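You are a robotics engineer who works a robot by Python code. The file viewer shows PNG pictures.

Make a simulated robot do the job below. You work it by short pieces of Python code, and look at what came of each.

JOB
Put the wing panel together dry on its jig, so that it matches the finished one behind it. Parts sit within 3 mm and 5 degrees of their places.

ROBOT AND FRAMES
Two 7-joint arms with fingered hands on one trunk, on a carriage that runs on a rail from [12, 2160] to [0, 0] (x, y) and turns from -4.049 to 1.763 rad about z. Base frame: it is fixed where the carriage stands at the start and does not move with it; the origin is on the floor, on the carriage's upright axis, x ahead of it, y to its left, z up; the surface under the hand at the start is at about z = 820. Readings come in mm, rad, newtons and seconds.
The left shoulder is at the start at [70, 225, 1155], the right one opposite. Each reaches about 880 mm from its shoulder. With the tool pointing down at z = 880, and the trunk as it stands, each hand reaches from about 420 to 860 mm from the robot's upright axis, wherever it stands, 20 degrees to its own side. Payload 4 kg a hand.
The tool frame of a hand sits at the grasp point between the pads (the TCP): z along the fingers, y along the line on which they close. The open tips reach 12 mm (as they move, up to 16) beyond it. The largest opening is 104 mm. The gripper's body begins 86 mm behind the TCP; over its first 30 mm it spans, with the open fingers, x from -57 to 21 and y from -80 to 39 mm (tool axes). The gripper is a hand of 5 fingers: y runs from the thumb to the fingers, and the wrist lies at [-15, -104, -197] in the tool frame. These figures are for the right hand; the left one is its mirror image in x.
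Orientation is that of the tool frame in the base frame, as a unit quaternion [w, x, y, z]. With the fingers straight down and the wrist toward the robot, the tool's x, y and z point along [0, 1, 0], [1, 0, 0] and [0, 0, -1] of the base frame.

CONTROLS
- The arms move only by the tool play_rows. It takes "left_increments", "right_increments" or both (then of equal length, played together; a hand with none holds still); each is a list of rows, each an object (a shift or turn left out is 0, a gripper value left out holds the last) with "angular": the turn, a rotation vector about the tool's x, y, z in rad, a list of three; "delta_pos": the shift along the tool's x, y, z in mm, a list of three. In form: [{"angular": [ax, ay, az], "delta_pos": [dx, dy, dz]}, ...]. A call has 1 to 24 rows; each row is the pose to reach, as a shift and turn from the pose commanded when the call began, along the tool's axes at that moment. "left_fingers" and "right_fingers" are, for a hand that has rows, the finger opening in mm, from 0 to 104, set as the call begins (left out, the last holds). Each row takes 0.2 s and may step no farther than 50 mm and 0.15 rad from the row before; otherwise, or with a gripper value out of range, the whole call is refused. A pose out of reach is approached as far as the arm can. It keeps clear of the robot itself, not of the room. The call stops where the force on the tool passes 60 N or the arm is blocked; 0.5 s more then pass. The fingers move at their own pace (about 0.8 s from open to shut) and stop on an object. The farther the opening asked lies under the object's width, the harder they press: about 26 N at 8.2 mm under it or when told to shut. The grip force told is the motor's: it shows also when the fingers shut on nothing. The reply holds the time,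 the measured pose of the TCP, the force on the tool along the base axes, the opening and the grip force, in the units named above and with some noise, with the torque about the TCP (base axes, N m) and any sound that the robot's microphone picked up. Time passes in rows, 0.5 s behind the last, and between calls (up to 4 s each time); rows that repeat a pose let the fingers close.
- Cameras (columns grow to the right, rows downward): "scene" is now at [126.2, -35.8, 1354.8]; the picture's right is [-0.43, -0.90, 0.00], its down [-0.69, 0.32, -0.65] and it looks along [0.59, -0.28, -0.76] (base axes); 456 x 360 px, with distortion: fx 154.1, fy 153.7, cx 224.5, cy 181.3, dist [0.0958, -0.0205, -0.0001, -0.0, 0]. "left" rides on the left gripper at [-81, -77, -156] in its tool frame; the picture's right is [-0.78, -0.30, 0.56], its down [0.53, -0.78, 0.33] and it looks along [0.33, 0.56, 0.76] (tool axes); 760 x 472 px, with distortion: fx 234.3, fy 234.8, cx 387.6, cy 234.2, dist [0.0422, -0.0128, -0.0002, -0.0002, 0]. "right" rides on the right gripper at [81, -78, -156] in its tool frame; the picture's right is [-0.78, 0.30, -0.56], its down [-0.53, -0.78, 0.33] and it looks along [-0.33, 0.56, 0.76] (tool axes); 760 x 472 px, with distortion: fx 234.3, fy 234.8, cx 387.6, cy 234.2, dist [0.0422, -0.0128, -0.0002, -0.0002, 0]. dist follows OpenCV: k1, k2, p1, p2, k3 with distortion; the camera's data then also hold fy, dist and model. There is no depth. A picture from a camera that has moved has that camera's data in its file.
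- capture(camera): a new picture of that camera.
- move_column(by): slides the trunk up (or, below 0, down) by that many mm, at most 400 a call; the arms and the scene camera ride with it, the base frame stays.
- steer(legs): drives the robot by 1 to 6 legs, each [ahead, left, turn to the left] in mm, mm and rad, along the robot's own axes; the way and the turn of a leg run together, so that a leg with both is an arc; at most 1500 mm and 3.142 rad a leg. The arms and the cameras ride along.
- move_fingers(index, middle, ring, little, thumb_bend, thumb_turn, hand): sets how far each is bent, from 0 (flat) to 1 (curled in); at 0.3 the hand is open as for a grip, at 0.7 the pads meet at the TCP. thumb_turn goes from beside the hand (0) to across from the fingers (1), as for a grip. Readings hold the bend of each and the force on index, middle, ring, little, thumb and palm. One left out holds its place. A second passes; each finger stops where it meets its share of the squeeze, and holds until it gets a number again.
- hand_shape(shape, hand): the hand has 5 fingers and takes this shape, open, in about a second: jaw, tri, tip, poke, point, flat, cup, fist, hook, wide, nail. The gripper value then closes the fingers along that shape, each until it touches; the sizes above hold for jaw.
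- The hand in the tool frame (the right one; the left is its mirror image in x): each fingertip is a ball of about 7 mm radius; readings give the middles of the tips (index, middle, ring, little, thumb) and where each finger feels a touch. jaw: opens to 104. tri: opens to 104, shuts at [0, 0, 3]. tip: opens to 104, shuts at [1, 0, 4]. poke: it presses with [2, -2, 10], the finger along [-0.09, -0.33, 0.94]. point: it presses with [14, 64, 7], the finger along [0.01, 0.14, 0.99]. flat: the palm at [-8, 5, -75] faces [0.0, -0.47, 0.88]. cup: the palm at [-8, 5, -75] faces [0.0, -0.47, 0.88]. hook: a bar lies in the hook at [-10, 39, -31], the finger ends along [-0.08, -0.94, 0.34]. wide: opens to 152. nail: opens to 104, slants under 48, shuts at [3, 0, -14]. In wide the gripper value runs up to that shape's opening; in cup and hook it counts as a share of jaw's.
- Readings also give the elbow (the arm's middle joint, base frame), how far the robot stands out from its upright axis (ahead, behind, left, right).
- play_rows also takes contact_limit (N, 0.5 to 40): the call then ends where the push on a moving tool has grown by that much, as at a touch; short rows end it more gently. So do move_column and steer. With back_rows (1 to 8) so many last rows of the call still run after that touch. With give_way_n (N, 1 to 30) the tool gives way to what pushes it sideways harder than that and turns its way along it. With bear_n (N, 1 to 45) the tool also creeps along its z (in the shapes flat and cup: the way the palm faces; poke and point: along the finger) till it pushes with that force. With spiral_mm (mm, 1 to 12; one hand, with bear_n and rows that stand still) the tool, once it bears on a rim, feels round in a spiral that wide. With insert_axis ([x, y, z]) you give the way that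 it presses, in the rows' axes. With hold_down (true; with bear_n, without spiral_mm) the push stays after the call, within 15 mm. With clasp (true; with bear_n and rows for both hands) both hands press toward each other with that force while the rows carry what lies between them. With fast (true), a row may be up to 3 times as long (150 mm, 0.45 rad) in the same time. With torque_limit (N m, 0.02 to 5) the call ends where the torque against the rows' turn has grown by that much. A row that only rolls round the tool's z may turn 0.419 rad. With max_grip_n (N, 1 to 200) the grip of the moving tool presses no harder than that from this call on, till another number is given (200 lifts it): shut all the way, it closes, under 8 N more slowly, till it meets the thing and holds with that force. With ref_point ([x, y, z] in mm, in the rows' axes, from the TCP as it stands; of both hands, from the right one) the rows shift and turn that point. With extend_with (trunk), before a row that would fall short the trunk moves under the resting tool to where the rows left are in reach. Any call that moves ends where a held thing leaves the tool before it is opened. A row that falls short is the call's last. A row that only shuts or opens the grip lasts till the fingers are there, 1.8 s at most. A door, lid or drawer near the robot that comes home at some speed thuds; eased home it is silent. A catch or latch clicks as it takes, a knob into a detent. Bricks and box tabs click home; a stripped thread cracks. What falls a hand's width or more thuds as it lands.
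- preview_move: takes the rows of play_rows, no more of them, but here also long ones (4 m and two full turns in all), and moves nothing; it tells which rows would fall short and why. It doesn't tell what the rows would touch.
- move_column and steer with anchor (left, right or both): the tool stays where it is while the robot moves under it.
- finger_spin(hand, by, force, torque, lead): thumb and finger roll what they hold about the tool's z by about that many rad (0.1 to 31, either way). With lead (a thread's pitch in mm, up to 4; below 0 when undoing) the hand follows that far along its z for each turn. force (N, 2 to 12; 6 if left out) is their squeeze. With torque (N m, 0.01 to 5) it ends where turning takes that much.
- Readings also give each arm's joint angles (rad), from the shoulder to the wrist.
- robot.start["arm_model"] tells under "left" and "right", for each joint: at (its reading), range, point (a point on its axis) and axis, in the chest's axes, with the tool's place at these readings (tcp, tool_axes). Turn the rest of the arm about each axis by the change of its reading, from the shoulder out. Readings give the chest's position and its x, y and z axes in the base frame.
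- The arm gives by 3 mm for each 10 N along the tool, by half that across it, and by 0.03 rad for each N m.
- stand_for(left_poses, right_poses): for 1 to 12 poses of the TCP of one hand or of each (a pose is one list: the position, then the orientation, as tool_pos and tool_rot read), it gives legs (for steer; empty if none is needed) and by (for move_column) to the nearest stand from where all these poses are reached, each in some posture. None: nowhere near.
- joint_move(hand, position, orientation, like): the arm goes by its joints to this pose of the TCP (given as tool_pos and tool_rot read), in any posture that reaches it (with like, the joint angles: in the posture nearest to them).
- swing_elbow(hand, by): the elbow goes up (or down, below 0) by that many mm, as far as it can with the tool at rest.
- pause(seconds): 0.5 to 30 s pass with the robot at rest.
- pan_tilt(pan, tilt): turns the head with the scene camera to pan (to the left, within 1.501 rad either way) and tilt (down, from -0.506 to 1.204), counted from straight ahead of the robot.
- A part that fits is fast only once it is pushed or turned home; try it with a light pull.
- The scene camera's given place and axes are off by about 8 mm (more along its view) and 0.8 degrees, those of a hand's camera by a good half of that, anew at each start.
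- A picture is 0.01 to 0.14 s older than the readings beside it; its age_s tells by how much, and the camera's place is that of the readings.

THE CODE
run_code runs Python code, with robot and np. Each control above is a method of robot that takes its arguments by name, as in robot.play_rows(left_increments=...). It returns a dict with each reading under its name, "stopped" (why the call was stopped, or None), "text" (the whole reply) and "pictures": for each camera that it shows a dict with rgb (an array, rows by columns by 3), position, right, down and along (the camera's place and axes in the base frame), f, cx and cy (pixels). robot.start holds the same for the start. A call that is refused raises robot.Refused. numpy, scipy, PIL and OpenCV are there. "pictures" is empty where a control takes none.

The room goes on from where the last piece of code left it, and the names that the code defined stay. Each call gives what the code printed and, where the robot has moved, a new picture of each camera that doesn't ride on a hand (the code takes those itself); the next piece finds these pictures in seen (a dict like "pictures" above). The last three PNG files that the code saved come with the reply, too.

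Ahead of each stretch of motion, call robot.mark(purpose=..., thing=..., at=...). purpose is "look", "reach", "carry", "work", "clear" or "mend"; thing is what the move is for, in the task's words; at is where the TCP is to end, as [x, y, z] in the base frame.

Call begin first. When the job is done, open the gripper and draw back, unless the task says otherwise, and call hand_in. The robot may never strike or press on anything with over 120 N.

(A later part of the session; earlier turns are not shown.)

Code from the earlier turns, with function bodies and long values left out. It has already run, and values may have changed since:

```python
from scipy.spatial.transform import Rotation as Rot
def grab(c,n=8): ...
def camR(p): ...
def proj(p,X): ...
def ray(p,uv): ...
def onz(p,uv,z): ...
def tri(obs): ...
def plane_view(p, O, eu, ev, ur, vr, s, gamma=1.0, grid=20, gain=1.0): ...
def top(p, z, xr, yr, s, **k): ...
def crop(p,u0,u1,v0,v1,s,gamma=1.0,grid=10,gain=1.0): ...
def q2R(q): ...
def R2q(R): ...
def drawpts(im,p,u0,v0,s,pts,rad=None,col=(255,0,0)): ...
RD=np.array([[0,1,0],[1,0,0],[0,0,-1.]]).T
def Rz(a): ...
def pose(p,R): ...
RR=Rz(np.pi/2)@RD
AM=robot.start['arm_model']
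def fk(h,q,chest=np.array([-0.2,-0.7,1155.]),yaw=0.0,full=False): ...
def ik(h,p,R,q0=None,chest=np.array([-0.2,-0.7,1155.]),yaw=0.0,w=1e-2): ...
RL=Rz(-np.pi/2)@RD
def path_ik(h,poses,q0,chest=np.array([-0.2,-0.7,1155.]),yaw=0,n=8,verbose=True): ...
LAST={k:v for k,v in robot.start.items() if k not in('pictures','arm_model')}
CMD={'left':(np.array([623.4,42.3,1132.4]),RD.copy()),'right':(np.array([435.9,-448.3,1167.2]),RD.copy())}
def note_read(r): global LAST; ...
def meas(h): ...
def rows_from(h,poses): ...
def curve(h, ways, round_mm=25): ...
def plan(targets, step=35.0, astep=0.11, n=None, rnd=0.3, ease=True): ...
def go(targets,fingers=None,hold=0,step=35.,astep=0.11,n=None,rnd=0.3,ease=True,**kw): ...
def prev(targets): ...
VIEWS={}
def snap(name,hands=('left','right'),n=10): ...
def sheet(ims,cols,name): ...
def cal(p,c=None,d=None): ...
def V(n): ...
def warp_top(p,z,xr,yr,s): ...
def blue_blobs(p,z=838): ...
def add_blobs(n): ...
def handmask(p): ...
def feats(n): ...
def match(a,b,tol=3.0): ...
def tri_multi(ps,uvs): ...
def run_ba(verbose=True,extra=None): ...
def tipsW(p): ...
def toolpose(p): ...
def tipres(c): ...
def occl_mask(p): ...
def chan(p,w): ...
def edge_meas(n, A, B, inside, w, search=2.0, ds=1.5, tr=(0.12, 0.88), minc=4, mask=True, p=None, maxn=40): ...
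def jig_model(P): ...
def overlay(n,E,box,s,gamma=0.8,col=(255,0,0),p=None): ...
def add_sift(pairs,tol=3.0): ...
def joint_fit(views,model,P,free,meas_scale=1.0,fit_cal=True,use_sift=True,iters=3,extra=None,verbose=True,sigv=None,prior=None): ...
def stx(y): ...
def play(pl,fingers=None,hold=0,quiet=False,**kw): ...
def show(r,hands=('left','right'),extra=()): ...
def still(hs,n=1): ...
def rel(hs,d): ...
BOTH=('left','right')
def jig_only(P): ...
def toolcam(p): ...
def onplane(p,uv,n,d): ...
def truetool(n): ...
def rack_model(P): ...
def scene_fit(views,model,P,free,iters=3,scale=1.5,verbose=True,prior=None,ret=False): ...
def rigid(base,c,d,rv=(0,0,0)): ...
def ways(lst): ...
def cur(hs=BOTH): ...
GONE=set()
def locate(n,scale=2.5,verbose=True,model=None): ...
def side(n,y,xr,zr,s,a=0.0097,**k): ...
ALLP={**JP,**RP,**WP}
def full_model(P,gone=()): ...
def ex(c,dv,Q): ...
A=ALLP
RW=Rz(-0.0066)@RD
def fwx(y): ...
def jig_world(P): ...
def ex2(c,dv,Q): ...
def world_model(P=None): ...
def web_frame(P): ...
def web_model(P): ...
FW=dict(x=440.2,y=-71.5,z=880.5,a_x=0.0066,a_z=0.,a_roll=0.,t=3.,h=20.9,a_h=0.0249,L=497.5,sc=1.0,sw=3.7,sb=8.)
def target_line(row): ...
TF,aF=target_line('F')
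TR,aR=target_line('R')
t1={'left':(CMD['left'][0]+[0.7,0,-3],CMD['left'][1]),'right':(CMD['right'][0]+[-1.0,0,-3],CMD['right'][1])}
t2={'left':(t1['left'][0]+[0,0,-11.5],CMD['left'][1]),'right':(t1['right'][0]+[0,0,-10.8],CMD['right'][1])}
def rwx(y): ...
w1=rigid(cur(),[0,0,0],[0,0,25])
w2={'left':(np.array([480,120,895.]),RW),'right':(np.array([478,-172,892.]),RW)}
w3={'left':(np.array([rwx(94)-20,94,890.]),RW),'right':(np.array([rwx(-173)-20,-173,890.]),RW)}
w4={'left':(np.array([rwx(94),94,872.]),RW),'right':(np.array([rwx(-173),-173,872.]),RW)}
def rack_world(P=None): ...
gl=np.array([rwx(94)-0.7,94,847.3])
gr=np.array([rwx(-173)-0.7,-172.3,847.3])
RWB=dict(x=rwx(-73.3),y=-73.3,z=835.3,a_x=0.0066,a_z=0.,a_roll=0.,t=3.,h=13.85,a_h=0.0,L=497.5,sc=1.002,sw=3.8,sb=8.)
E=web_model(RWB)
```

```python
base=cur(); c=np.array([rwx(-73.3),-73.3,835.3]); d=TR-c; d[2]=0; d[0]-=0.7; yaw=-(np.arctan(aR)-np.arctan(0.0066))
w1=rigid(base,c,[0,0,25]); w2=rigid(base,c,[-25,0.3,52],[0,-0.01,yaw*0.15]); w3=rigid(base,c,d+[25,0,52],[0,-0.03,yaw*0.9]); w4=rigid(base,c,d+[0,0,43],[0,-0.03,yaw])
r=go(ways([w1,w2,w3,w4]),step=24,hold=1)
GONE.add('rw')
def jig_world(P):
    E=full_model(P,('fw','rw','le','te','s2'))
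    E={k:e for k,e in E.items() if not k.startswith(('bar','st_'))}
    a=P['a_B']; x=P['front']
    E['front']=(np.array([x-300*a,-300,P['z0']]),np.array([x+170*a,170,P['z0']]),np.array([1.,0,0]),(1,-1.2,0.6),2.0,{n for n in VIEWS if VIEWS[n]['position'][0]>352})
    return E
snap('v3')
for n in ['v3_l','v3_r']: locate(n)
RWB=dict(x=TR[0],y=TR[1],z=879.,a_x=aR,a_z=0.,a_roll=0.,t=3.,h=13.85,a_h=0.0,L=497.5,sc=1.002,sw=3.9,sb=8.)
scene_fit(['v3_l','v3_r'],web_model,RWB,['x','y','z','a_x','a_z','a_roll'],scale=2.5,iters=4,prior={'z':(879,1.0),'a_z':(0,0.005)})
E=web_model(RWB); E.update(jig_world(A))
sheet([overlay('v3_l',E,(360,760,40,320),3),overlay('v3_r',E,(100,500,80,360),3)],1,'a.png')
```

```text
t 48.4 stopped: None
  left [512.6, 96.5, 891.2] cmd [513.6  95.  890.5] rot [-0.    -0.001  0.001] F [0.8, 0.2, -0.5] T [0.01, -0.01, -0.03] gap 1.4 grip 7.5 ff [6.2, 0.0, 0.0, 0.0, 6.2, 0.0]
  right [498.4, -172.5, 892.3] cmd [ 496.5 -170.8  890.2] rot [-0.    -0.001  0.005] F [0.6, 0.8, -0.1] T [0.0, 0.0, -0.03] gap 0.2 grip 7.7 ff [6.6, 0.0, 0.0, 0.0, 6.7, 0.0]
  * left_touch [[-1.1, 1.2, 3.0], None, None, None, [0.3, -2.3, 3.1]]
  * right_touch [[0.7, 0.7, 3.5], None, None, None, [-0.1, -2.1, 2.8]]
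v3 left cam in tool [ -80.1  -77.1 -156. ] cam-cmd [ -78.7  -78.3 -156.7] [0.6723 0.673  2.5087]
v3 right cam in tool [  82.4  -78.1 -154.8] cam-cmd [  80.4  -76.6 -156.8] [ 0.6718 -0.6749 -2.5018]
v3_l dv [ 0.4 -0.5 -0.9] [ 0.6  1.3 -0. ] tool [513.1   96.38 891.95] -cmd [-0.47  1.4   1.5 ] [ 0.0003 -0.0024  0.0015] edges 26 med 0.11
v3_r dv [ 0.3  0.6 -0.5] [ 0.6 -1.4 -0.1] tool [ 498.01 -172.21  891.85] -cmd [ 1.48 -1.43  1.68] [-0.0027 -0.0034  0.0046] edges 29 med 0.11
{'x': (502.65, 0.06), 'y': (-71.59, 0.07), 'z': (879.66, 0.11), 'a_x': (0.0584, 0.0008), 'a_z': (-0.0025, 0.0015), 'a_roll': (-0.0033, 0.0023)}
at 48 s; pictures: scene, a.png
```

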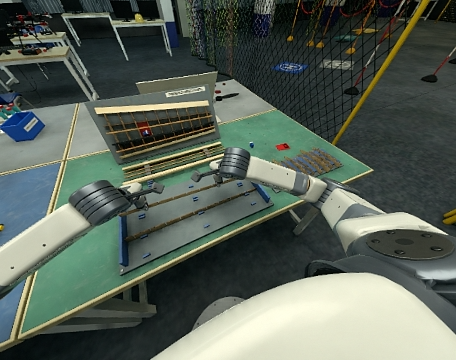

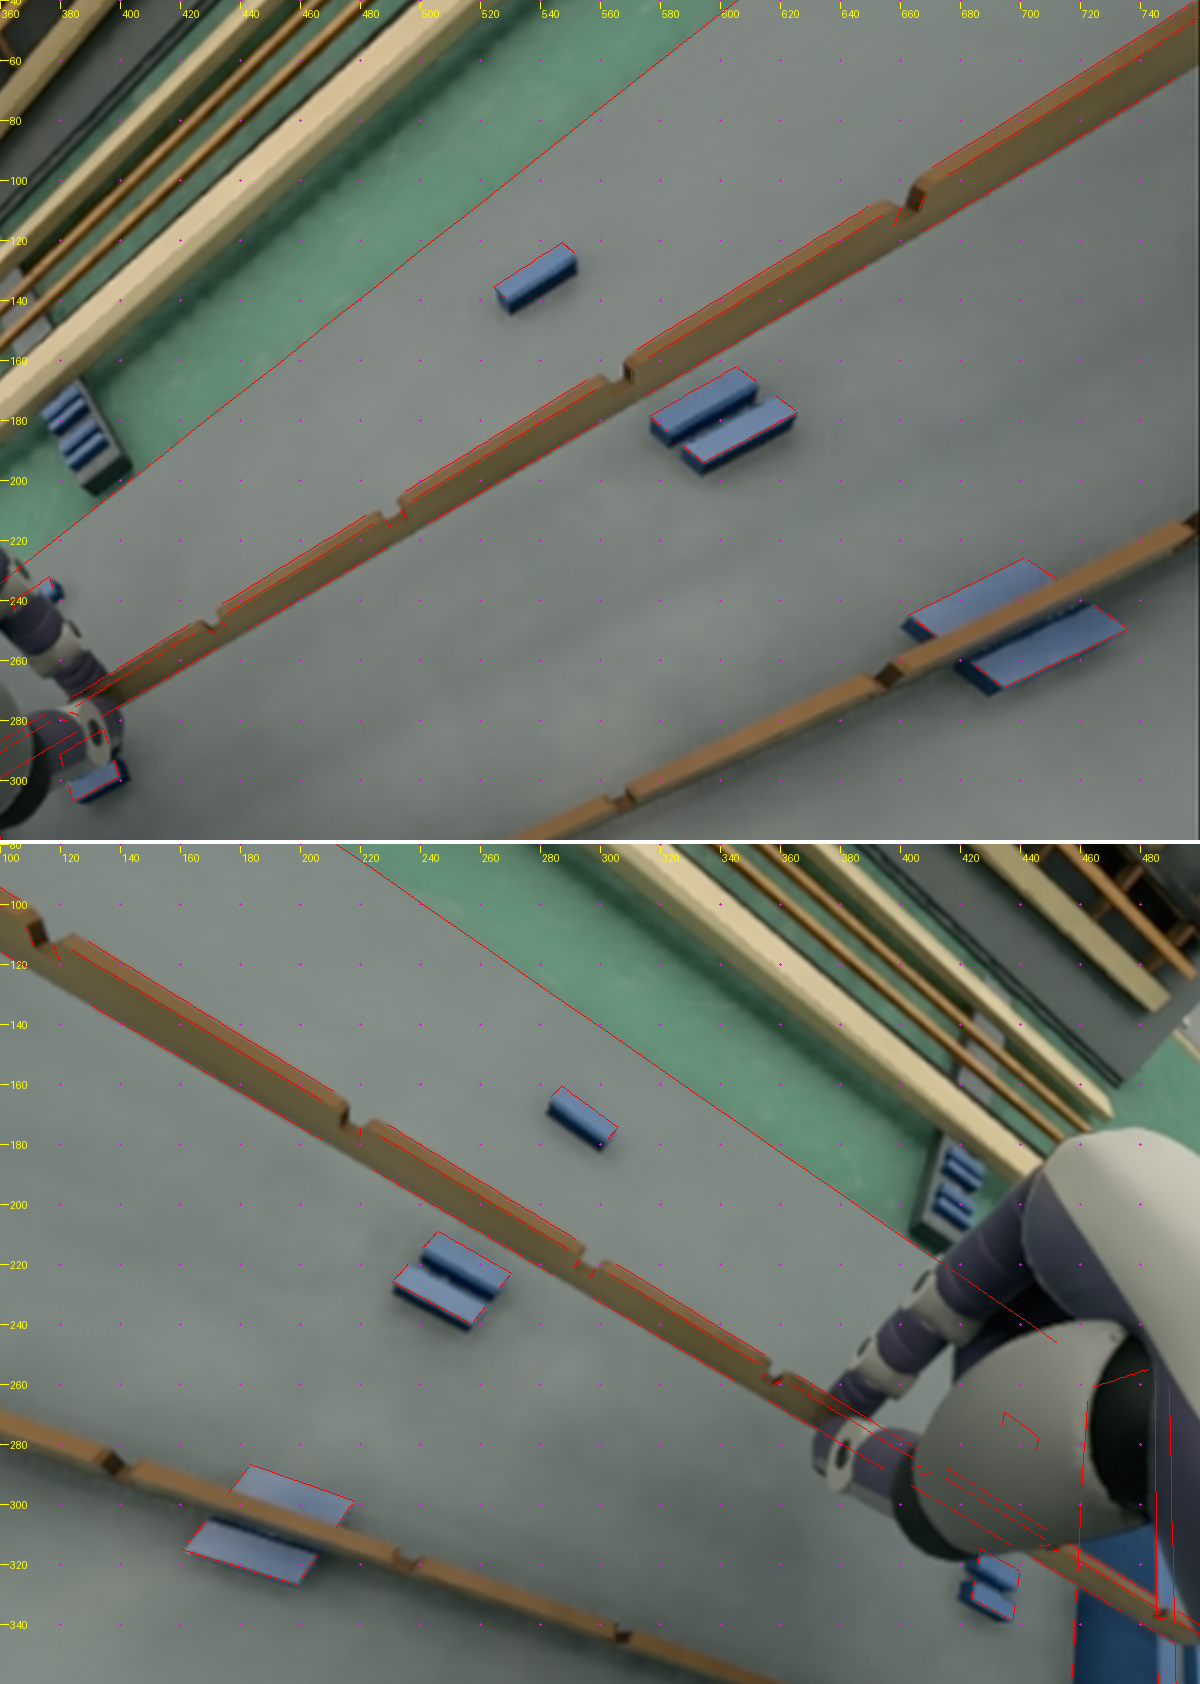

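```python
def web_corr(W,T,a,dz):
    out={}
    for h in BOTH:
        p,R=CMD[h]; y=p[1]
        ex=(T[0]+a*(y-T[1]))-(W['x']+W['a_x']*(y-W['y']))
        out[h]=(p+np.array([ex,T[1]-W['y'],dz]),R)
    return out
w=web_corr(RWB,TR,aR,847.5-RWB['z']); print({h:(w[h][0]-CMD[h][0]).round(1) for h in w})
r=go(ways([w]),n=8,hold=2,contact_limit=5)
snap('v4')
for n in ['v4_l','v4_r']: locate(n)
RWB.update(x=TR[0],y=TR[1],z=847.5,a_x=aR)
scene_fit(['v4_l','v4_r'],web_model,RWB,['x','y','z','a_x','a_z','a_roll'],scale=2.5,iters=4,prior={'z':(847.5,1.0),'a_z':(0,0.005)})
w=web_corr(RWB,TR,aR,0); print({h:(w[h][0]-CMD[h][0]).round(1) for h in w})
```

```text
{'left': array([  3. ,  -0.4, -32.2]), 'right': array([  1.4,  -0.4, -32.2])}
t 50.5 stopped: None
  left [517.3, 95.8, 858.8] cmd [516.5  94.5 858.3] rot [-0.    -0.001  0.001] F [-0.7, 1.9, 0.0] T [0.0, 0.01, -0.01] gap 1.4 grip 8.0 ff [6.3, 0.0, 0.1, 0.0, 6.3, 0.1]
  right [498.9, -171.6, 859.7] cmd [ 497.9 -171.2  858. ] rot [-0.003 -0.004 -0.002] F [0.4, -1.4, -0.3] T [0.04, 0.02, 0.01] gap 0.2 grip 7.8 ff [6.7, 0.1, 0.0, 0.0, 6.7, 0.1]
  * left_mean force [-0.23, 0.74, -0.08]
  * left_touch [[-1.3, 0.4, 2.9], None, None, None, [-0.5, -2.0, 2.8]]
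  * right_mean force [-0.19, -1.57, -0.34]
  * right_touch [[1.1, 0.8, 3.8], None, None, None, [0.9, -1.8, 3.4]]
v4 left cam in tool [ -81.5  -78.4 -157.1] cam-cmd [ -80.2  -77.9 -157.5] [0.6718 0.6726 2.5085]
v4 right cam in tool [  80.7  -77.2 -154.8] cam-cmd [  81.   -76.7 -155.9] [ 0.6776 -0.6716 -2.5086]
v4_l dv [-0.5  0.   0.2] [ 0.9  1.5 -0.2] tool [516.88  95.65 860.11] -cmd [0.34 1.11 1.82] [ 0.0005 -0.0018  0.0012] edges 21 med 0.09
v4_r dv [ 0.1  0.4 -0. ] [ 1.7  2.2 -0.5] tool [ 498.59 -172.22  857.96] -cmd [ 0.64 -1.   -0.05] [-0.0013  0.0001 -0.0032] edges 24 med 0.11
{'x': (504.37, 0.06), 'y': (-71.85, 0.08), 'z': (846.72, 0.12), 'a_x': (0.0694, 0.0007), 'a_z': (0.0079, 0.0014), 'a_roll': (-0.0026, 0.0025)}
{'left': array([-0.6, -0.2,  0. ]), 'right': array([ 0.8, -0.2,  0. ])}
at 51 s; pictures: scene
```

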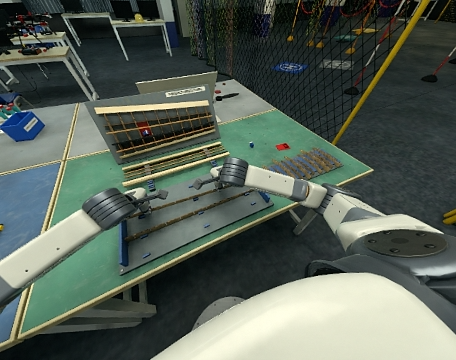

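```python
robot.mark(purpose='carry',thing='rear web',at=[516,94.4,845])
t1=web_corr(RWB,TR,aR,-1.5)
t1={h:(CMD[h][0]+(t1[h][0]-CMD[h][0])*[0.7,0.7,1],t1[h][1]) for h in BOTH}
t2={'left':(t1['left'][0]+[0,0,-12.6],CMD['left'][1]),'right':(t1['right'][0]+[0,0,-11.4],CMD['right'][1])}
r=go(ways([t1,t2]),n=8,ease=False,hold=1,contact_limit=5)
snap('v5')
for n in ['v5_l','v5_r']: locate(n)
RWB.update(x=TR[0],y=TR[1],z=835,a_x=aR,a_z=0)
scene_fit(['v5_l','v5_r'],web_model,RWB,['x','y','z','a_x','a_z','a_roll'],scale=2.5,iters=4,prior={'z':(835,1.5),'a_z':(0,0.005)})
E=web_model(RWB); E.update(jig_world(A))
sheet([overlay('v5_l',E,(360,760,40,320),3),overlay('v5_r',E,(100,500,80,360),3)],1,'a.png')
```

```text
t 52.5 stopped: None
  left [515.5, 93.2, 846.5] cmd [516.1  94.4 844.2] rot [-0.    -0.004  0.001] F [1.3, 2.4, 2.4] T [-0.02, 0.01, 0.01] gap 1.3 grip 7.6 ff [7.2, 0.0, 0.0, 0.0, 6.3, 0.0]
  right [497.9, -172.8, 847.6] cmd [ 498.5 -171.3  845.1] rot [-0.002 -0.002 -0.004] F [0.2, -1.3, 1.5] T [0.0, -0.03, -0.01] gap 0.2 grip 7.8 ff [6.9, 0.0, 0.0, 0.0, 7.0, 0.1]
  * left_touch [[-0.4, 1.9, 3.6], None, None, None, [-0.3, -0.7, 2.9]]
  * right_touch [[0.9, 2.5, 3.7], None, None, None, [-0.1, -1.1, 3.7]]
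v5 left cam in tool [ -79.6  -77.2 -155.2] cam-cmd [ -80.9  -78.2 -157.2] [0.6743 0.674  2.5069]
v5 right cam in tool [  81.7  -77.1 -155.5] cam-cmd [  80.7  -77.6 -157.7] [ 0.6775 -0.6734 -2.5103]
v5_l dv [-1.2  0.3 -0.8] [-0.1 -0.1  1.9] tool [515.9   95.06 846.86] -cmd [-0.25  0.64  2.68] [-0.0005 -0.004   0.0012] edges 24 med 0.09
v5_r dv [ 0.1 -0.1  0.1] [1.5 1.1 0.9] tool [ 498.72 -172.58  847.12] -cmd [ 0.23 -1.24  2.01] [-0.0018 -0.0015 -0.004 ] edges 28 med 0.12
{'x': (504.57, 0.2), 'y': (-72.57, 0.25), 'z': (835.99, 0.36), 'a_x': (0.0649, 0.0011), 'a_z': (0.0001, 0.002), 'a_roll': (-0.0448, 0.0032)}
at 53 s; pictures: scene, a.png
```

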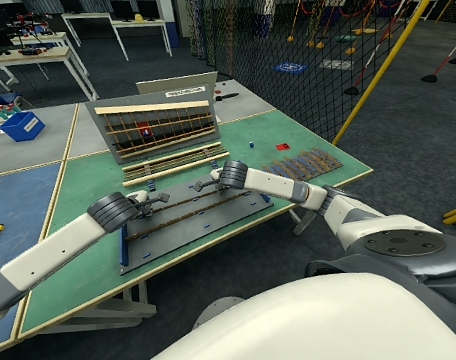

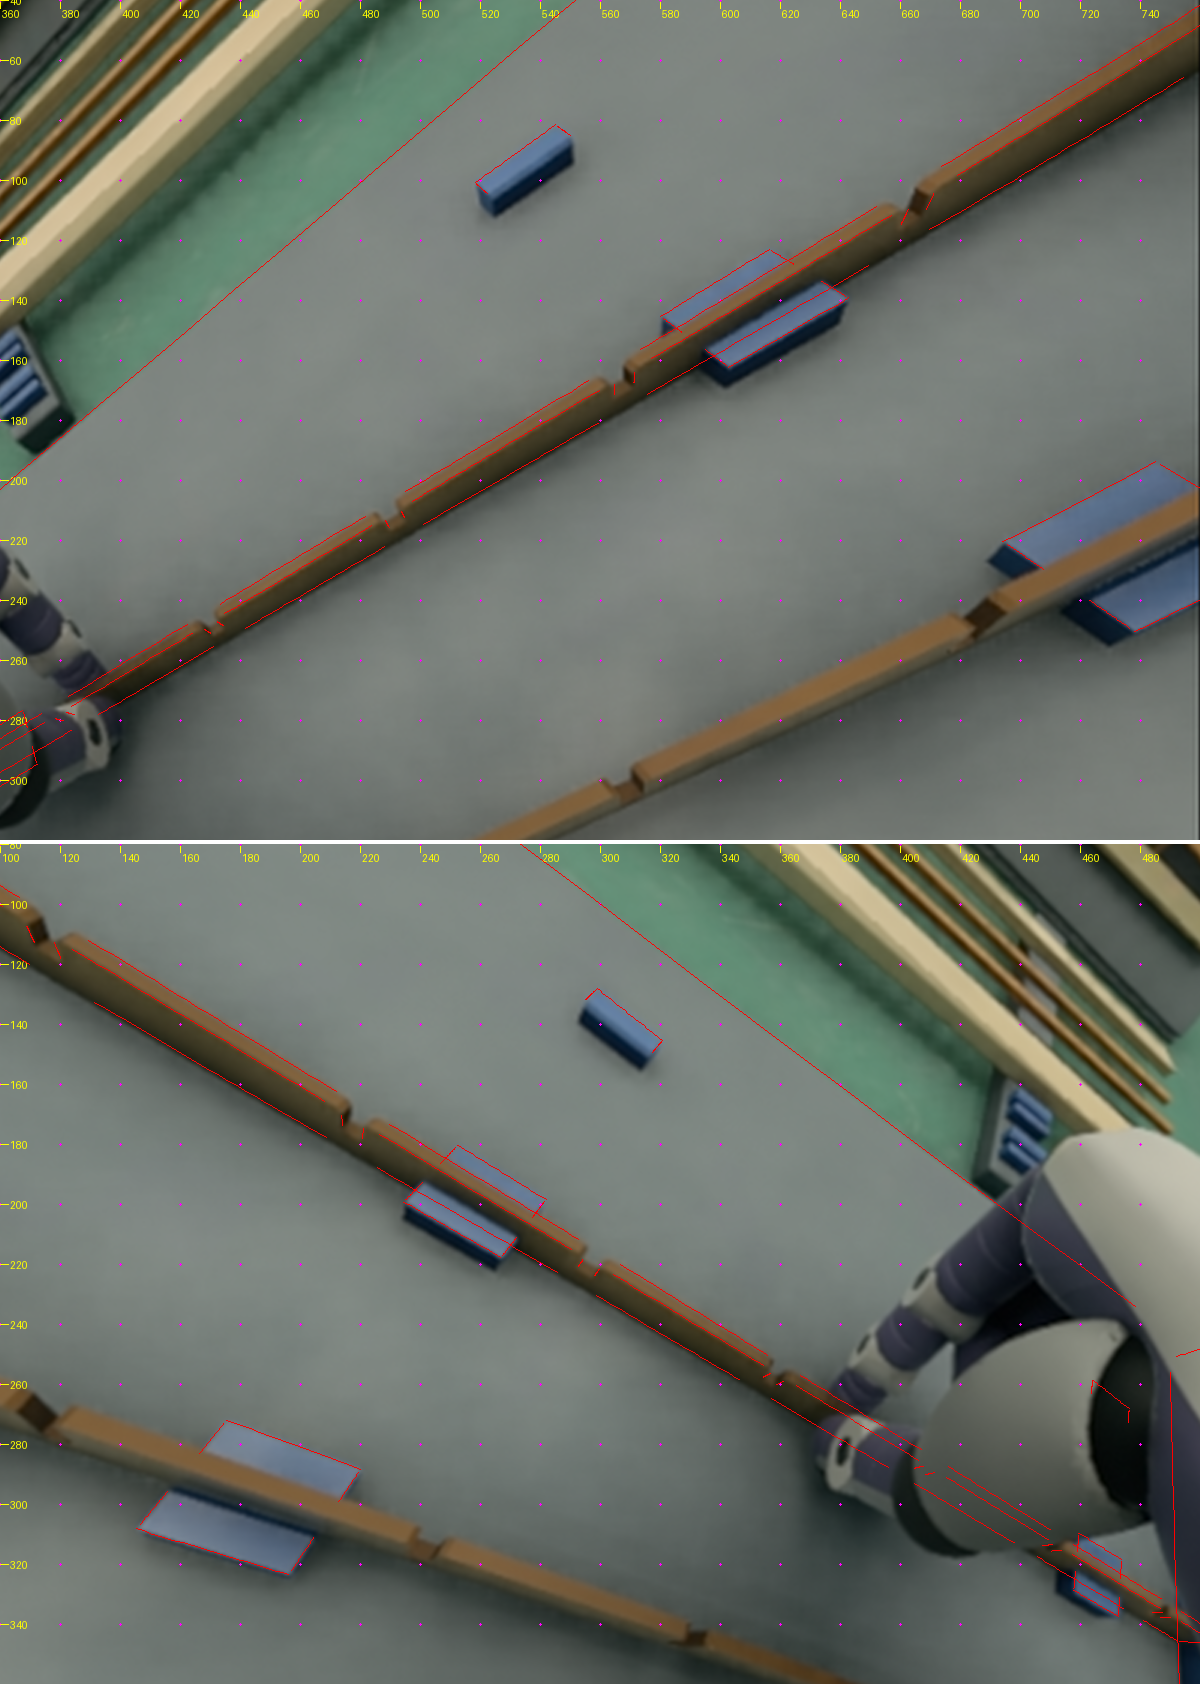

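```python
def rotm(a,t):
    K=np.array([[0,-a[2],a[1]],[a[2],0,-a[0]],[-a[1],a[0],0]]); return np.eye(3)+np.sin(t)*K+(1-np.cos(t))*K@K
AX={h:[np.array(a)/np.linalg.norm(a) for a in AM[h]['axis']] for h in AM}
def fk2(h,q):
    m=AM[h]; R=np.eye(3); t=np.zeros(3); pts=[];axs=[]
    for i in range(7):
        a=AX[h][i]; p=np.array(m['point'][i]); pts.append(R@p+t); axs.append(R@a)
        Ri=rotm(a,q[i]-m['at'][i]); t=R@(p-Ri@p)+t; R=R@Ri
    return R@np.array(m['tcp'])+t,R@np.array(m['tool_axes']).T,np.array(pts),np.array(axs)
def ik2(h,p,R,q0,stand=(0,0,0),it=60,center=0.0):
    # stand: (carriage y, yaw, trunk dz)
    C=Rz(stand[1]); pl=C.T@(np.array(p,float)-[0,stand[0],1155+stand[2]]); Rl=C.T@R
    rg=np.array(AM[h]['range']); lo,hi=rg[:,0]+0.02,rg[:,1]-0.02; q=np.clip(np.array(q0,float),lo,hi)
    for i in range(it):
        P,RT,pts,axs=fk2(h,q); e=np.r_[(pl-P)/300,Rot.from_matrix(Rl@RT.T).as_rotvec()]
        J=np.r_[np.cross(axs,P-pts).T/300,axs.T]
        act=np.ones(7,bool)
        for _ in range(3):
            Ja=J*act; Ji=Ja.T@np.linalg.inv(Ja@Ja.T+1e-4*np.eye(6)); dq=Ji@e
            if center:
                mg=np.minimum(q-lo,hi-q); g=np.where(mg<0.5,np.where(q-lo<hi-q,1,-1)*(0.5-mg),0)*center
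                dq+=(np.eye(7)-Ji@Ja)@(g*act)
            bad=((q+dq>hi)&(q>hi-1e-6))|((q+dq<lo)&(q<lo+1e-6))
            if not bad.any(): break
            act&=~bad
        dq*=min(1,0.3/max(np.abs(dq).max(),1e-9)); q=np.clip(q+dq,lo,hi)
        if np.abs(dq).max()<1e-4: break
    P,RT,pts,axs=fk2(h,q); err=np.linalg.norm(pl-P)+300*Rot.from_matrix(Rl@RT.T).magnitude()
    return q,err,C@pts[3]+[0,stand[0],1155+stand[2]],np.minimum(q-rg[:,0],rg[:,1]-q).min()
def chain(h,poses,q0,stand=(0,0,0),n=6,center=0.3):
    q=np.array(q0); C=Rz(stand[1]); P,R,_,_=fk2(h,q); P=C@P+[0,stand[0],1155+stand[2]]; R=C@R
    for p1,R1 in poses:
        p1=np.array(p1,float); rv=Rot.from_matrix(R1@R.T).as_rotvec()
        for k in range(1,n+1): q,e,el,mg=ik2(h,P+(p1-P)*k/n,Rot.from_rotvec(rv*k/n).as_matrix()@R,q,stand,center=center,it=25)
        P,R=p1,R1; print('  ',p1,q.round(2),'err',round(e,1),'elbow',el.round(0),'margin',round(mg,2))
    return q
qn=LAST['right_joint angles']; print(qn)
for stand in [(0,0,0),(0,0.3,0),(0,0.3,100)]:
    print('stand',stand,'RL'); chain('right',[([470,-400,900],RD),([460,-422,855],RL),([460,-728,855],RL),([460,-728,910],RL),([470,-297,910],RL),([470,-197,855],RL),([470,-47,910],RL),([470,-47,855],RL),([470,103,910],RL),([470,103,855],RL),([470,153,855],RL)],qn,stand)
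for stand in [(0,0,0),(0,0.2,-60)]:
    print('stand',stand,'RR'); chain('right',[([470,-400,900],RD),([460,-422,855],RR),([460,-558,855],RR),([460,-592,855],RR),([460,-626,855],RR),([460,-660,855],RR),([460,-660,910],RR),([470,-297,855],RR),([470,153,910],RR)],qn,stand)
```

```text
[0.593, 0.731, -0.826, 2.182, 0.379, -1.585, 1.033]
stand (0, 0, 0) RL
   [ 470. -400.  900.] [ 0.34  1.58 -0.54  2.13  1.05 -0.87  0.75] err 0.0 elbow [  88. -565. 1155.] margin 0.39
   [ 460. -422.  855.] [ 1.35  1.17 -1.63  1.97  0.95 -1.84  2.37] err 0.0 elbow [ 216. -531. 1121.] margin 0.17
   [ 460. -728.  855.] [ 1.64  1.4  -1.99  1.26  1.01 -1.22  1.65] err 0.0 elbow [ 148. -557. 1152.] margin 0.58
   [ 460. -728.  910.] [ 1.75  1.43 -1.93  1.3   0.99 -1.35  1.56] err 0.0 elbow [ 135. -559. 1159.] margin 0.64
   [ 470. -297.  910.] [ 1.95  0.76 -2.19  2.01  1.42 -1.74  2.74] err 0.0 elbow [ 313. -449. 1238.] margin 0.26
   [ 470. -197.  855.] [ 1.8   0.45 -2.17  1.89  1.5  -1.67  2.96] err 0.0 elbow [ 378. -358. 1215.] margin 0.04
   [470. -47. 910.] [ 2.01 -0.04 -2.23  1.64  1.94 -1.57  2.97] err 0.0 elbow [ 382. -196. 1289.] margin 0.03
   [470. -47. 855.] [ 1.96 -0.12 -2.36  1.6   1.95 -1.43  2.98] err 0.0 elbow [ 386. -169. 1269.] margin 0.02
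   [470. 103. 910.] [ 1.81 -0.38 -2.04  1.12  1.91 -1.82  2.93] err 0.0 elbow [ 373.  -82. 1218.] margin 0.02
   [470. 103. 855.] [ 1.64 -0.38 -2.03  1.07  1.76 -1.82  2.96] err 0.0 elbow [ 379.  -82. 1168.] margin 0.02
   [470. 153. 855.] [ 1.44 -0.38 -1.74  1.01  1.41 -1.99  2.95] err 36.0 elbow [ 375.  -80. 1112.] margin 0.02
stand (0, 0.3, 0) RL
   [ 470. -400.  900.] [ 0.36  2.21 -1.11  2.23  0.64 -0.27  1.44] err 0.0 elbow [ 161. -482. 1335.] margin 0.28
   [ 460. -422.  855.] [ 0.54  1.69 -0.97  2.15  1.   -1.66  2.46] err 0.0 elbow [ 231. -519. 1181.] margin 0.34
   [ 460. -728.  855.] [ 0.49  1.87 -1.25  1.35  1.26 -0.9   1.75] err 0.0 elbow [ 199. -520. 1230.] margin 0.7
   [ 460. -728.  910.] [ 0.51  1.96 -1.18  1.39  1.32 -0.98  1.66] err 0.0 elbow [ 182. -516. 1256.] margin 0.61
   [ 470. -297.  910.] [ 1.93  1.32 -2.14  2.24  1.27 -1.95  2.75] err 0.0 elbow [ 323. -476. 1180.] margin 0.06
   [ 470. -197.  855.] [ 1.44  1.02 -1.75  2.13  1.27 -1.99  2.98] err 11.7 elbow [ 399. -405. 1125.] margin 0.02
   [470. -47. 910.] [ 2.23  0.15 -2.55  1.89  2.12 -1.35  2.98] err 19.0 elbow [ 411. -151. 1348.] margin 0.02
   [470. -47. 855.] [ 2.07  0.16 -2.55  1.8   2.04 -1.33  2.98] err 39.5 elbow [ 437. -146. 1301.] margin 0.02
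   [470. 103. 910.] [ 2.1  -0.2  -2.44  1.47  2.32 -1.47  2.98] err 0.0 elbow [ 390.  -32. 1310.] margin 0.02
   [470. 103. 855.] [ 2.02 -0.27 -2.54  1.43  2.33 -1.37  2.98] err 0.0 elbow [ 390.   -9. 1280.] margin 0.02
   [470. 153. 855.] [ 1.91 -0.33 -2.46  1.22  2.29 -1.51  2.98] err 0.0 elbow [ 389.   11. 1247.] margin 0.02
stand (0, 0.3, 100) RL
   [ 470. -400.  900.] [ 0.15  1.97 -1.12  2.12 -0.07 -0.38  2.05] err 0.0 elbow [ 220. -503. 1369.] margin 0.39
   [ 460. -422.  855.] [ 0.17  1.5  -0.8   2.    0.81 -1.56  2.54] err 0.0 elbow [ 252. -512. 1220.] margin 0.45
   [ 460. -728.  855.] [ 0.02  1.69 -1.    1.2   1.23 -0.72  1.9 ] err 0.0 elbow [ 243. -516. 1277.] margin 0.88
   [ 460. -728.  910.] [ 0.04  1.83 -1.03  1.3   1.33 -0.73  1.86] err 0.0 elbow [ 239. -510. 1326.] margin 0.74
   [ 470. -297.  910.] [ 0.93  1.28 -1.36  2.13  0.95 -1.93  2.73] err 0.0 elbow [ 320. -472. 1189.] margin 0.07
   [ 470. -197.  855.] [ 1.06  0.95 -1.61  1.99  1.   -1.93  2.98] err 0.0 elbow [ 390. -391. 1149.] margin 0.02
   [470. -47. 910.] [ 1.29  0.57 -1.66  1.74  1.28 -1.99  2.98] err 65.0 elbow [ 455. -269. 1171.] margin 0.02
   [470. -47. 855.] [ 1.1   0.54 -1.57  1.68  1.1  -1.99  2.98] err 48.2 elbow [ 437. -265. 1117.] margin 0.02
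   [470. 103. 910.] [ 1.36  0.04 -1.75  1.2   1.42 -1.99  2.98] err 58.6 elbow [ 449.  -89. 1180.] margin 0.02
   [470. 103. 855.] [ 1.18  0.03 -1.64  1.15  1.2  -1.99  2.98] err 41.4 elbow [ 431.  -93. 1124.] margin 0.02
   [470. 153. 855.] [ 1.18 -0.13 -1.64  0.96  1.19 -1.99  2.98] err 21.2 elbow [ 410.  -42. 1127.] margin 0.02
stand (0, 0, 0) RR
   [ 470. -400.  900.] [ 0.34  1.58 -0.54  2.13  1.05 -0.87  0.75] err 0.0 elbow [  88. -565. 1155.] margin 0.39
   [ 460. -422.  855.] [ 0.59  1.22 -0.59  1.48  1.92 -1.51 -1.49] err 0.0 elbow [ 155. -540. 1058.] margin 0.5
   [ 460. -558.  855.] [ 1.09  1.26 -1.2   0.95  2.12 -1.63 -1.93] err 0.0 elbow [ 182. -543. 1104.] margin 0.37
   [ 460. -592.  855.] [ 1.45  1.2  -1.82  0.74  2.37 -1.63 -2.12] err 0.0 elbow [ 210. -535. 1133.] margin 0.38
   [ 460. -626.  855.] [ 1.39  1.06 -1.79  0.38  2.38 -1.78 -2.28] err 0.0 elbow [ 249. -512. 1117.] margin 0.23
   [ 460. -660.  855.] [ 1.33  0.94 -1.83  0.05  2.45 -1.91 -2.44] err 28.6 elbow [ 280. -487. 1099.] margin 0.02
   [ 460. -660.  910.] [ 1.47  0.94 -1.96  0.05  2.48 -1.98 -2.4 ] err 21.8 elbow [ 282. -490. 1125.] margin 0.02
   [ 470. -297.  855.] [ 1.34  0.42 -2.14  0.05  2.84 -1.99 -1.98] err 233.5 elbow [ 376. -349. 1072.] margin 0.02
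   [470. 153. 910.] [ 1.44 -0.38 -1.41  0.05  2.05 -1.48 -1.21] err 213.1 elbow [ 376.  -80. 1118.] margin 0.02
stand (0, 0.2, -60) RR
   [ 470. -400.  900.] [ 0.53  2.14 -0.89  2.23  1.31 -0.52  0.79] err 0.0 elbow [  99. -511. 1248.] margin 0.28
   [ 460. -422.  855.] [ 1.01  1.71 -1.21  1.62  2.3  -1.34 -1.6 ] err 0.0 elbow [ 161. -543. 1116.] margin 0.57
   [ 460. -558.  855.] [ 0.94  1.63 -1.15  1.1   2.31 -1.63 -1.94] err 0.0 elbow [ 183. -540. 1103.] margin 0.38
   [ 460. -592.  855.] [ 0.84  1.57 -1.01  0.91  2.25 -1.74 -2.03] err 0.0 elbow [ 200. -536. 1092.] margin 0.27
   [ 460. -626.  855.] [ 1.22  1.48 -1.33  0.65  2.17 -1.85 -2.15] err 0.0 elbow [ 229. -527. 1082.] margin 0.16
   [ 460. -660.  855.] [ 1.48  1.25 -1.99  0.14  2.48 -1.97 -2.44] err 8.7 elbow [ 297. -493. 1075.] margin 0.03
   [ 460. -660.  910.] [ 1.92  1.28 -2.55  0.27  2.64 -1.99 -2.37] err 6.4 elbow [ 281. -502. 1116.] margin 0.02
   [ 470. -297.  855.] [ 1.87  1.58 -2.    1.88  2.14 -1.18 -1.23] err 0.0 elbow [ 197. -537. 1091.] margin 0.57
   [470. 153. 910.] [ 1.88  0.4  -1.92  1.76  1.91 -0.66 -0.15] err 0.0 elbow [ 437. -258. 1187.] margin 0.64
at 53 s; pictures: none, as the robot has not moved
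```

```python
for n,uvs in [('v2_l',[(391.5,285),(384,252),(367,232)])]:
    print(n,[onplane(toolcam(VIEWS[n]),uv,(1,0,0),-8.5).round(1) for uv in uvs])
robot.mark(purpose='clear',thing='rear web',at=[470,340,960])
r=play(rel(BOTH,[0,0,1.5]),fingers={'left':10,'right':10},hold=1,quiet=True)
RP_=Rz(-0.8)@RD
w1=rigid(cur(),[0,0,0],[0,0,35])
w2={'left':(np.array([505,160,925.]),Rz(-0.25)@RD),'right':(np.array([490,-240,925.]),Rz(0.3)@RD)}
w3={'left':(np.array([470,340,960.]),RP_),'right':(np.array([465,-490,925.]),RR)}
W_=ways([w1,w2,w3])
prev(W_)
```

```text
v2_l [array([ -8.5, -19.1, -16.5]), array([ -8.5,  12.1, -10.4]), array([ -8.5,  26. , -27.5])]
every row is in reach
left fingertips at the last pose, as now bent (base frame): [[475.0, 333.0, 956.0], [475.0, 348.0, 1019.0], [484.0, 361.0, 1026.0], [493.0, 370.0, 1030.0], [463.0, 348.0, 958.0]]
right fingertips at the last pose, as now bent (base frame): [[465.0, -480.0, 922.0], [475.0, -494.0, 984.0], [491.0, -496.0, 991.0], [503.0, -497.0, 996.0], [466.0, -502.0, 923.0]]
at 53 s; pictures: scene
```

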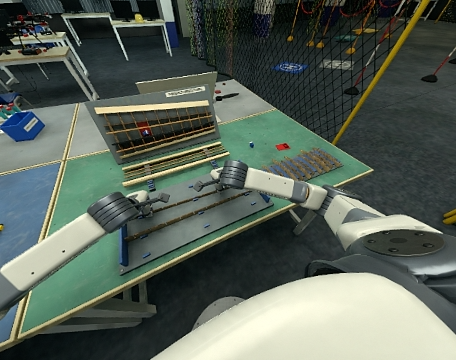

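```python
robot.mark(purpose='reach',thing='rib 1 (the longest)',at=[465,-490,925])
r=go(W_,step=30,hold=1)
r=note_read(robot.hand_shape(shape='tri',hand='right')); print(r['right_joint angles'],r['right_elbow'],r['right_fingertips'])
snap('r0')
for h in 'lr':
    p=VIEWS['r0_'+h]; crop(p,0,760,0,472,2,gamma=0.8,grid=50).save(h+'.png')
```

```text
t 58.3 stopped: None
  left [469.1, 340.6, 960.7] cmd [470. 340. 960.] rot [-0.005 -0.004  0.002] F [-0.8, 0.8, 1.0] T [-0.02, 0.03, 0.01] gap 10.0 grip 0.1 ff [0.0, 0.0, 0.0, 0.1, 0.0, 0.1]
  right [465.3, -490.2, 927.0] cmd [ 465. -490.  925.] rot [0.004 0.004 0.   ] F [0.1, 0.3, -0.4] T [0.02, -0.01, 0.01] gap 9.1 grip 0.0 ff [0.0, 0.0, 0.0, 0.1, 0.1, 0.0]
[0.712, 1.201, -0.449, 1.278, 1.874, -1.801, -1.548] [168.7, -539.0, 1068.0] [[8.2, 58.0, 3.0], [-8.5, 55.4, 5.5], [-24.8, -7.4, -55.6], [-36.0, -8.1, -61.8], [-0.2, -59.3, 1.3]]
r0 left cam in tool [ -80.7  -77.9 -155.3] cam-cmd [ -81.1  -79.8 -155.7] [0.6785 0.6772 2.5083]
r0 right cam in tool [  82.7  -79.5 -153. ] cam-cmd [  81.8  -80.1 -155.2] [ 0.669  -0.6771 -2.5084]
at 60 s; pictures: scene, l.png, r.png
```

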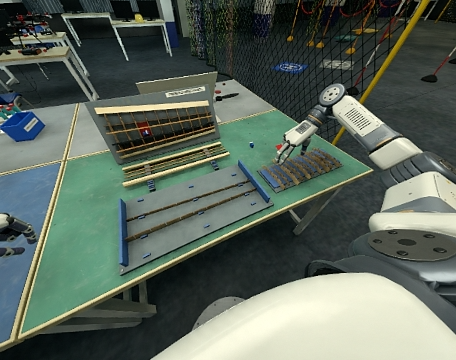

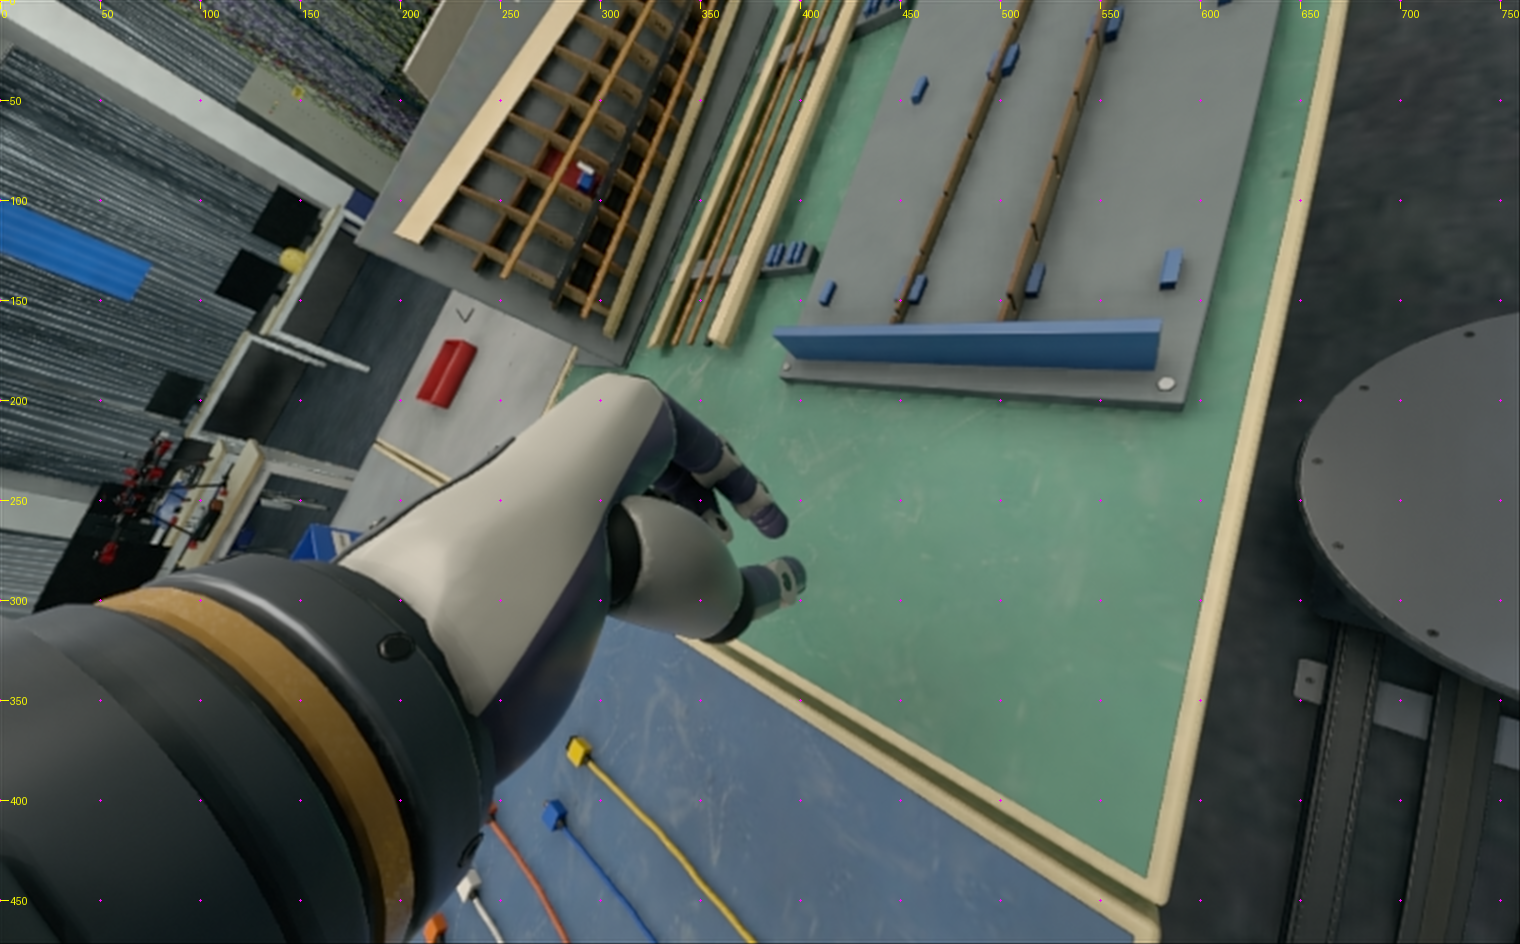

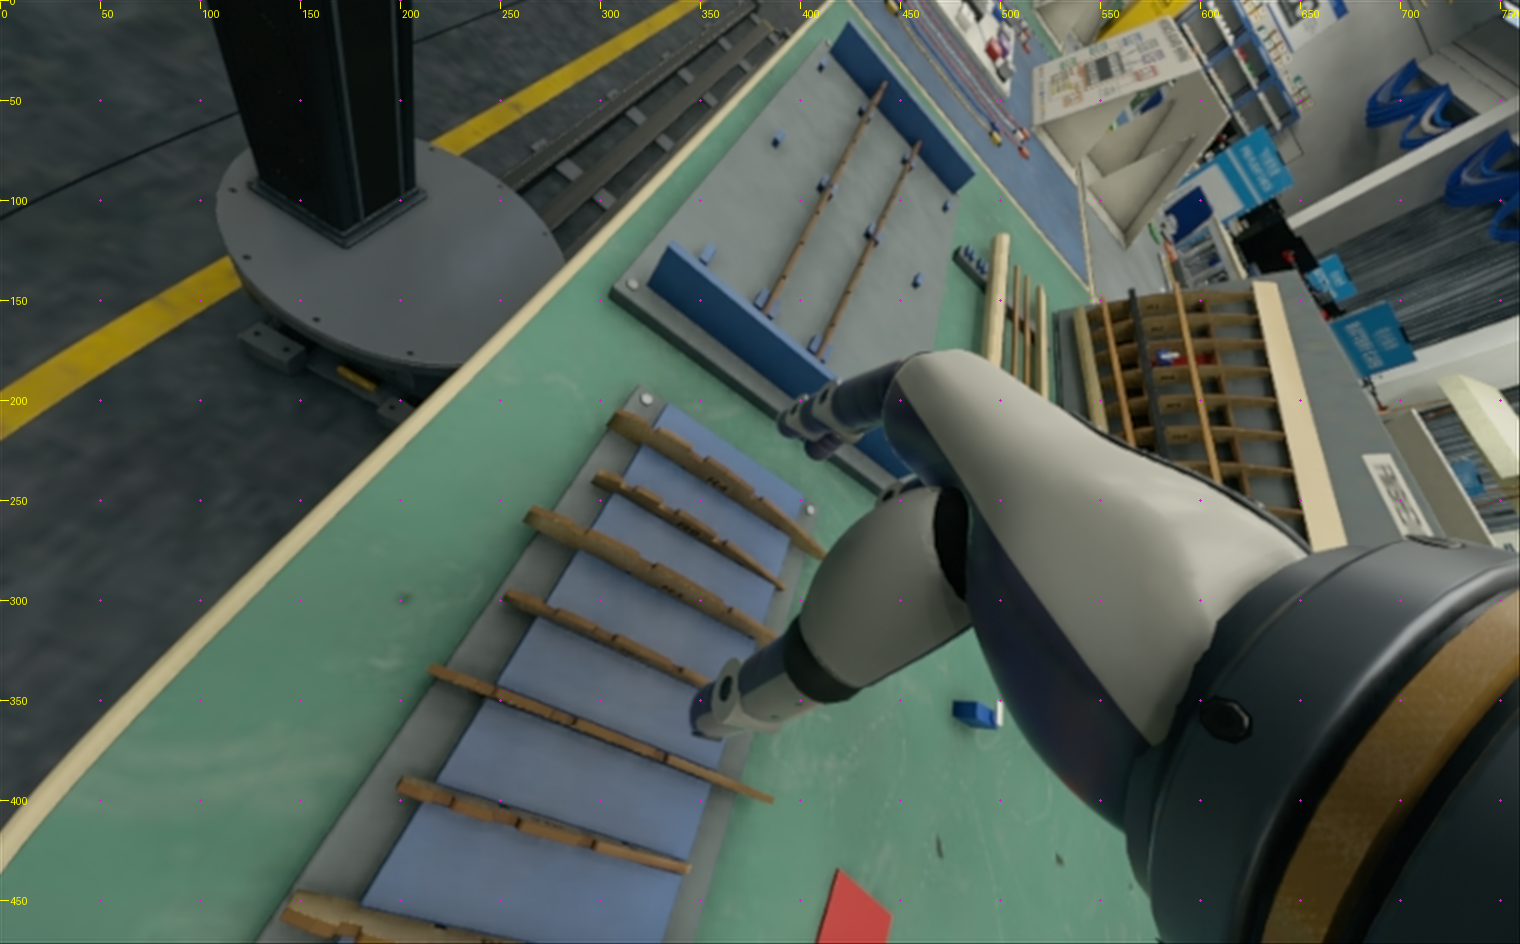

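```python
def jig_world(P):
    E=full_model(P,('fw','rw','le','te','s2'))
    E={k:e for k,e in E.items() if not k.startswith(('bar','st_'))}
    a=P['a_B']; x=P['front']; z0=P['z0']
    E['front']=(np.array([x-300*a,-300,z0]),np.array([x+170*a,170,z0]),np.array([1.,0,0]),(1,-1.2,0.6),2.0,{n for n in VIEWS if VIEWS[n]['position'][0]>352})
    for nm,y0,sg in(('wl',P['wl'],1),('wr',P['wr'],-1)):
        ins={n for n in VIEWS if (y0-VIEWS[n]['position'][1])*sg>45}; out={n for n in VIEWS if (VIEWS[n]['position'][1]-y0)*sg>55}
        for k in('_bot','_ch','_out','_end'): E[nm+k]=E[nm+k][:5]+(ins,)
        yo=y0+sg*P['wt']
        def L(y,z): return np.array([370,y-a*(370-500),z]),np.array([595,y-a*(595-500),z])
        E[nm+'_otop']=(*L(yo,P['wz']),np.array([0,-sg,0.]),(1,0,0),2.0,out)
        E[nm+'_obot']=(*L(yo,z0),np.array([0,sg,0.]),(1,0,-0.3),2.0,out)
    return E
for n in ['r0_l','r0_r']: locate(n,scale=2)
E=jig_world(A); overlay('r0_r',E,(290,510,0,250),6).save('a.png')
sheet([top(V(n),842,(370,570),(-370,-770),3.8,gamma=0.7,grid=10) for n in ['r0_r','s_r']],1,'b.png')
```

```text
r0_l dv [-1.8 -1.   1. ] [-0.4 -6.3  0.4] tool [470.47 340.   960.31] -cmd [0.47 0.   0.31] [-0.0046 -0.0004  0.0008] edges 32 med 0.32
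r0_r dv [ 1.3 -2.8 -1.2] [ 2.2 -0.7  0.6] tool [ 463.33 -489.84  926.84] -cmd [-1.67  0.16  1.84] [ 0.0028  0.002  -0.0003] edges 53 med 0.22
at 60 s; pictures: a.png, b.png
```

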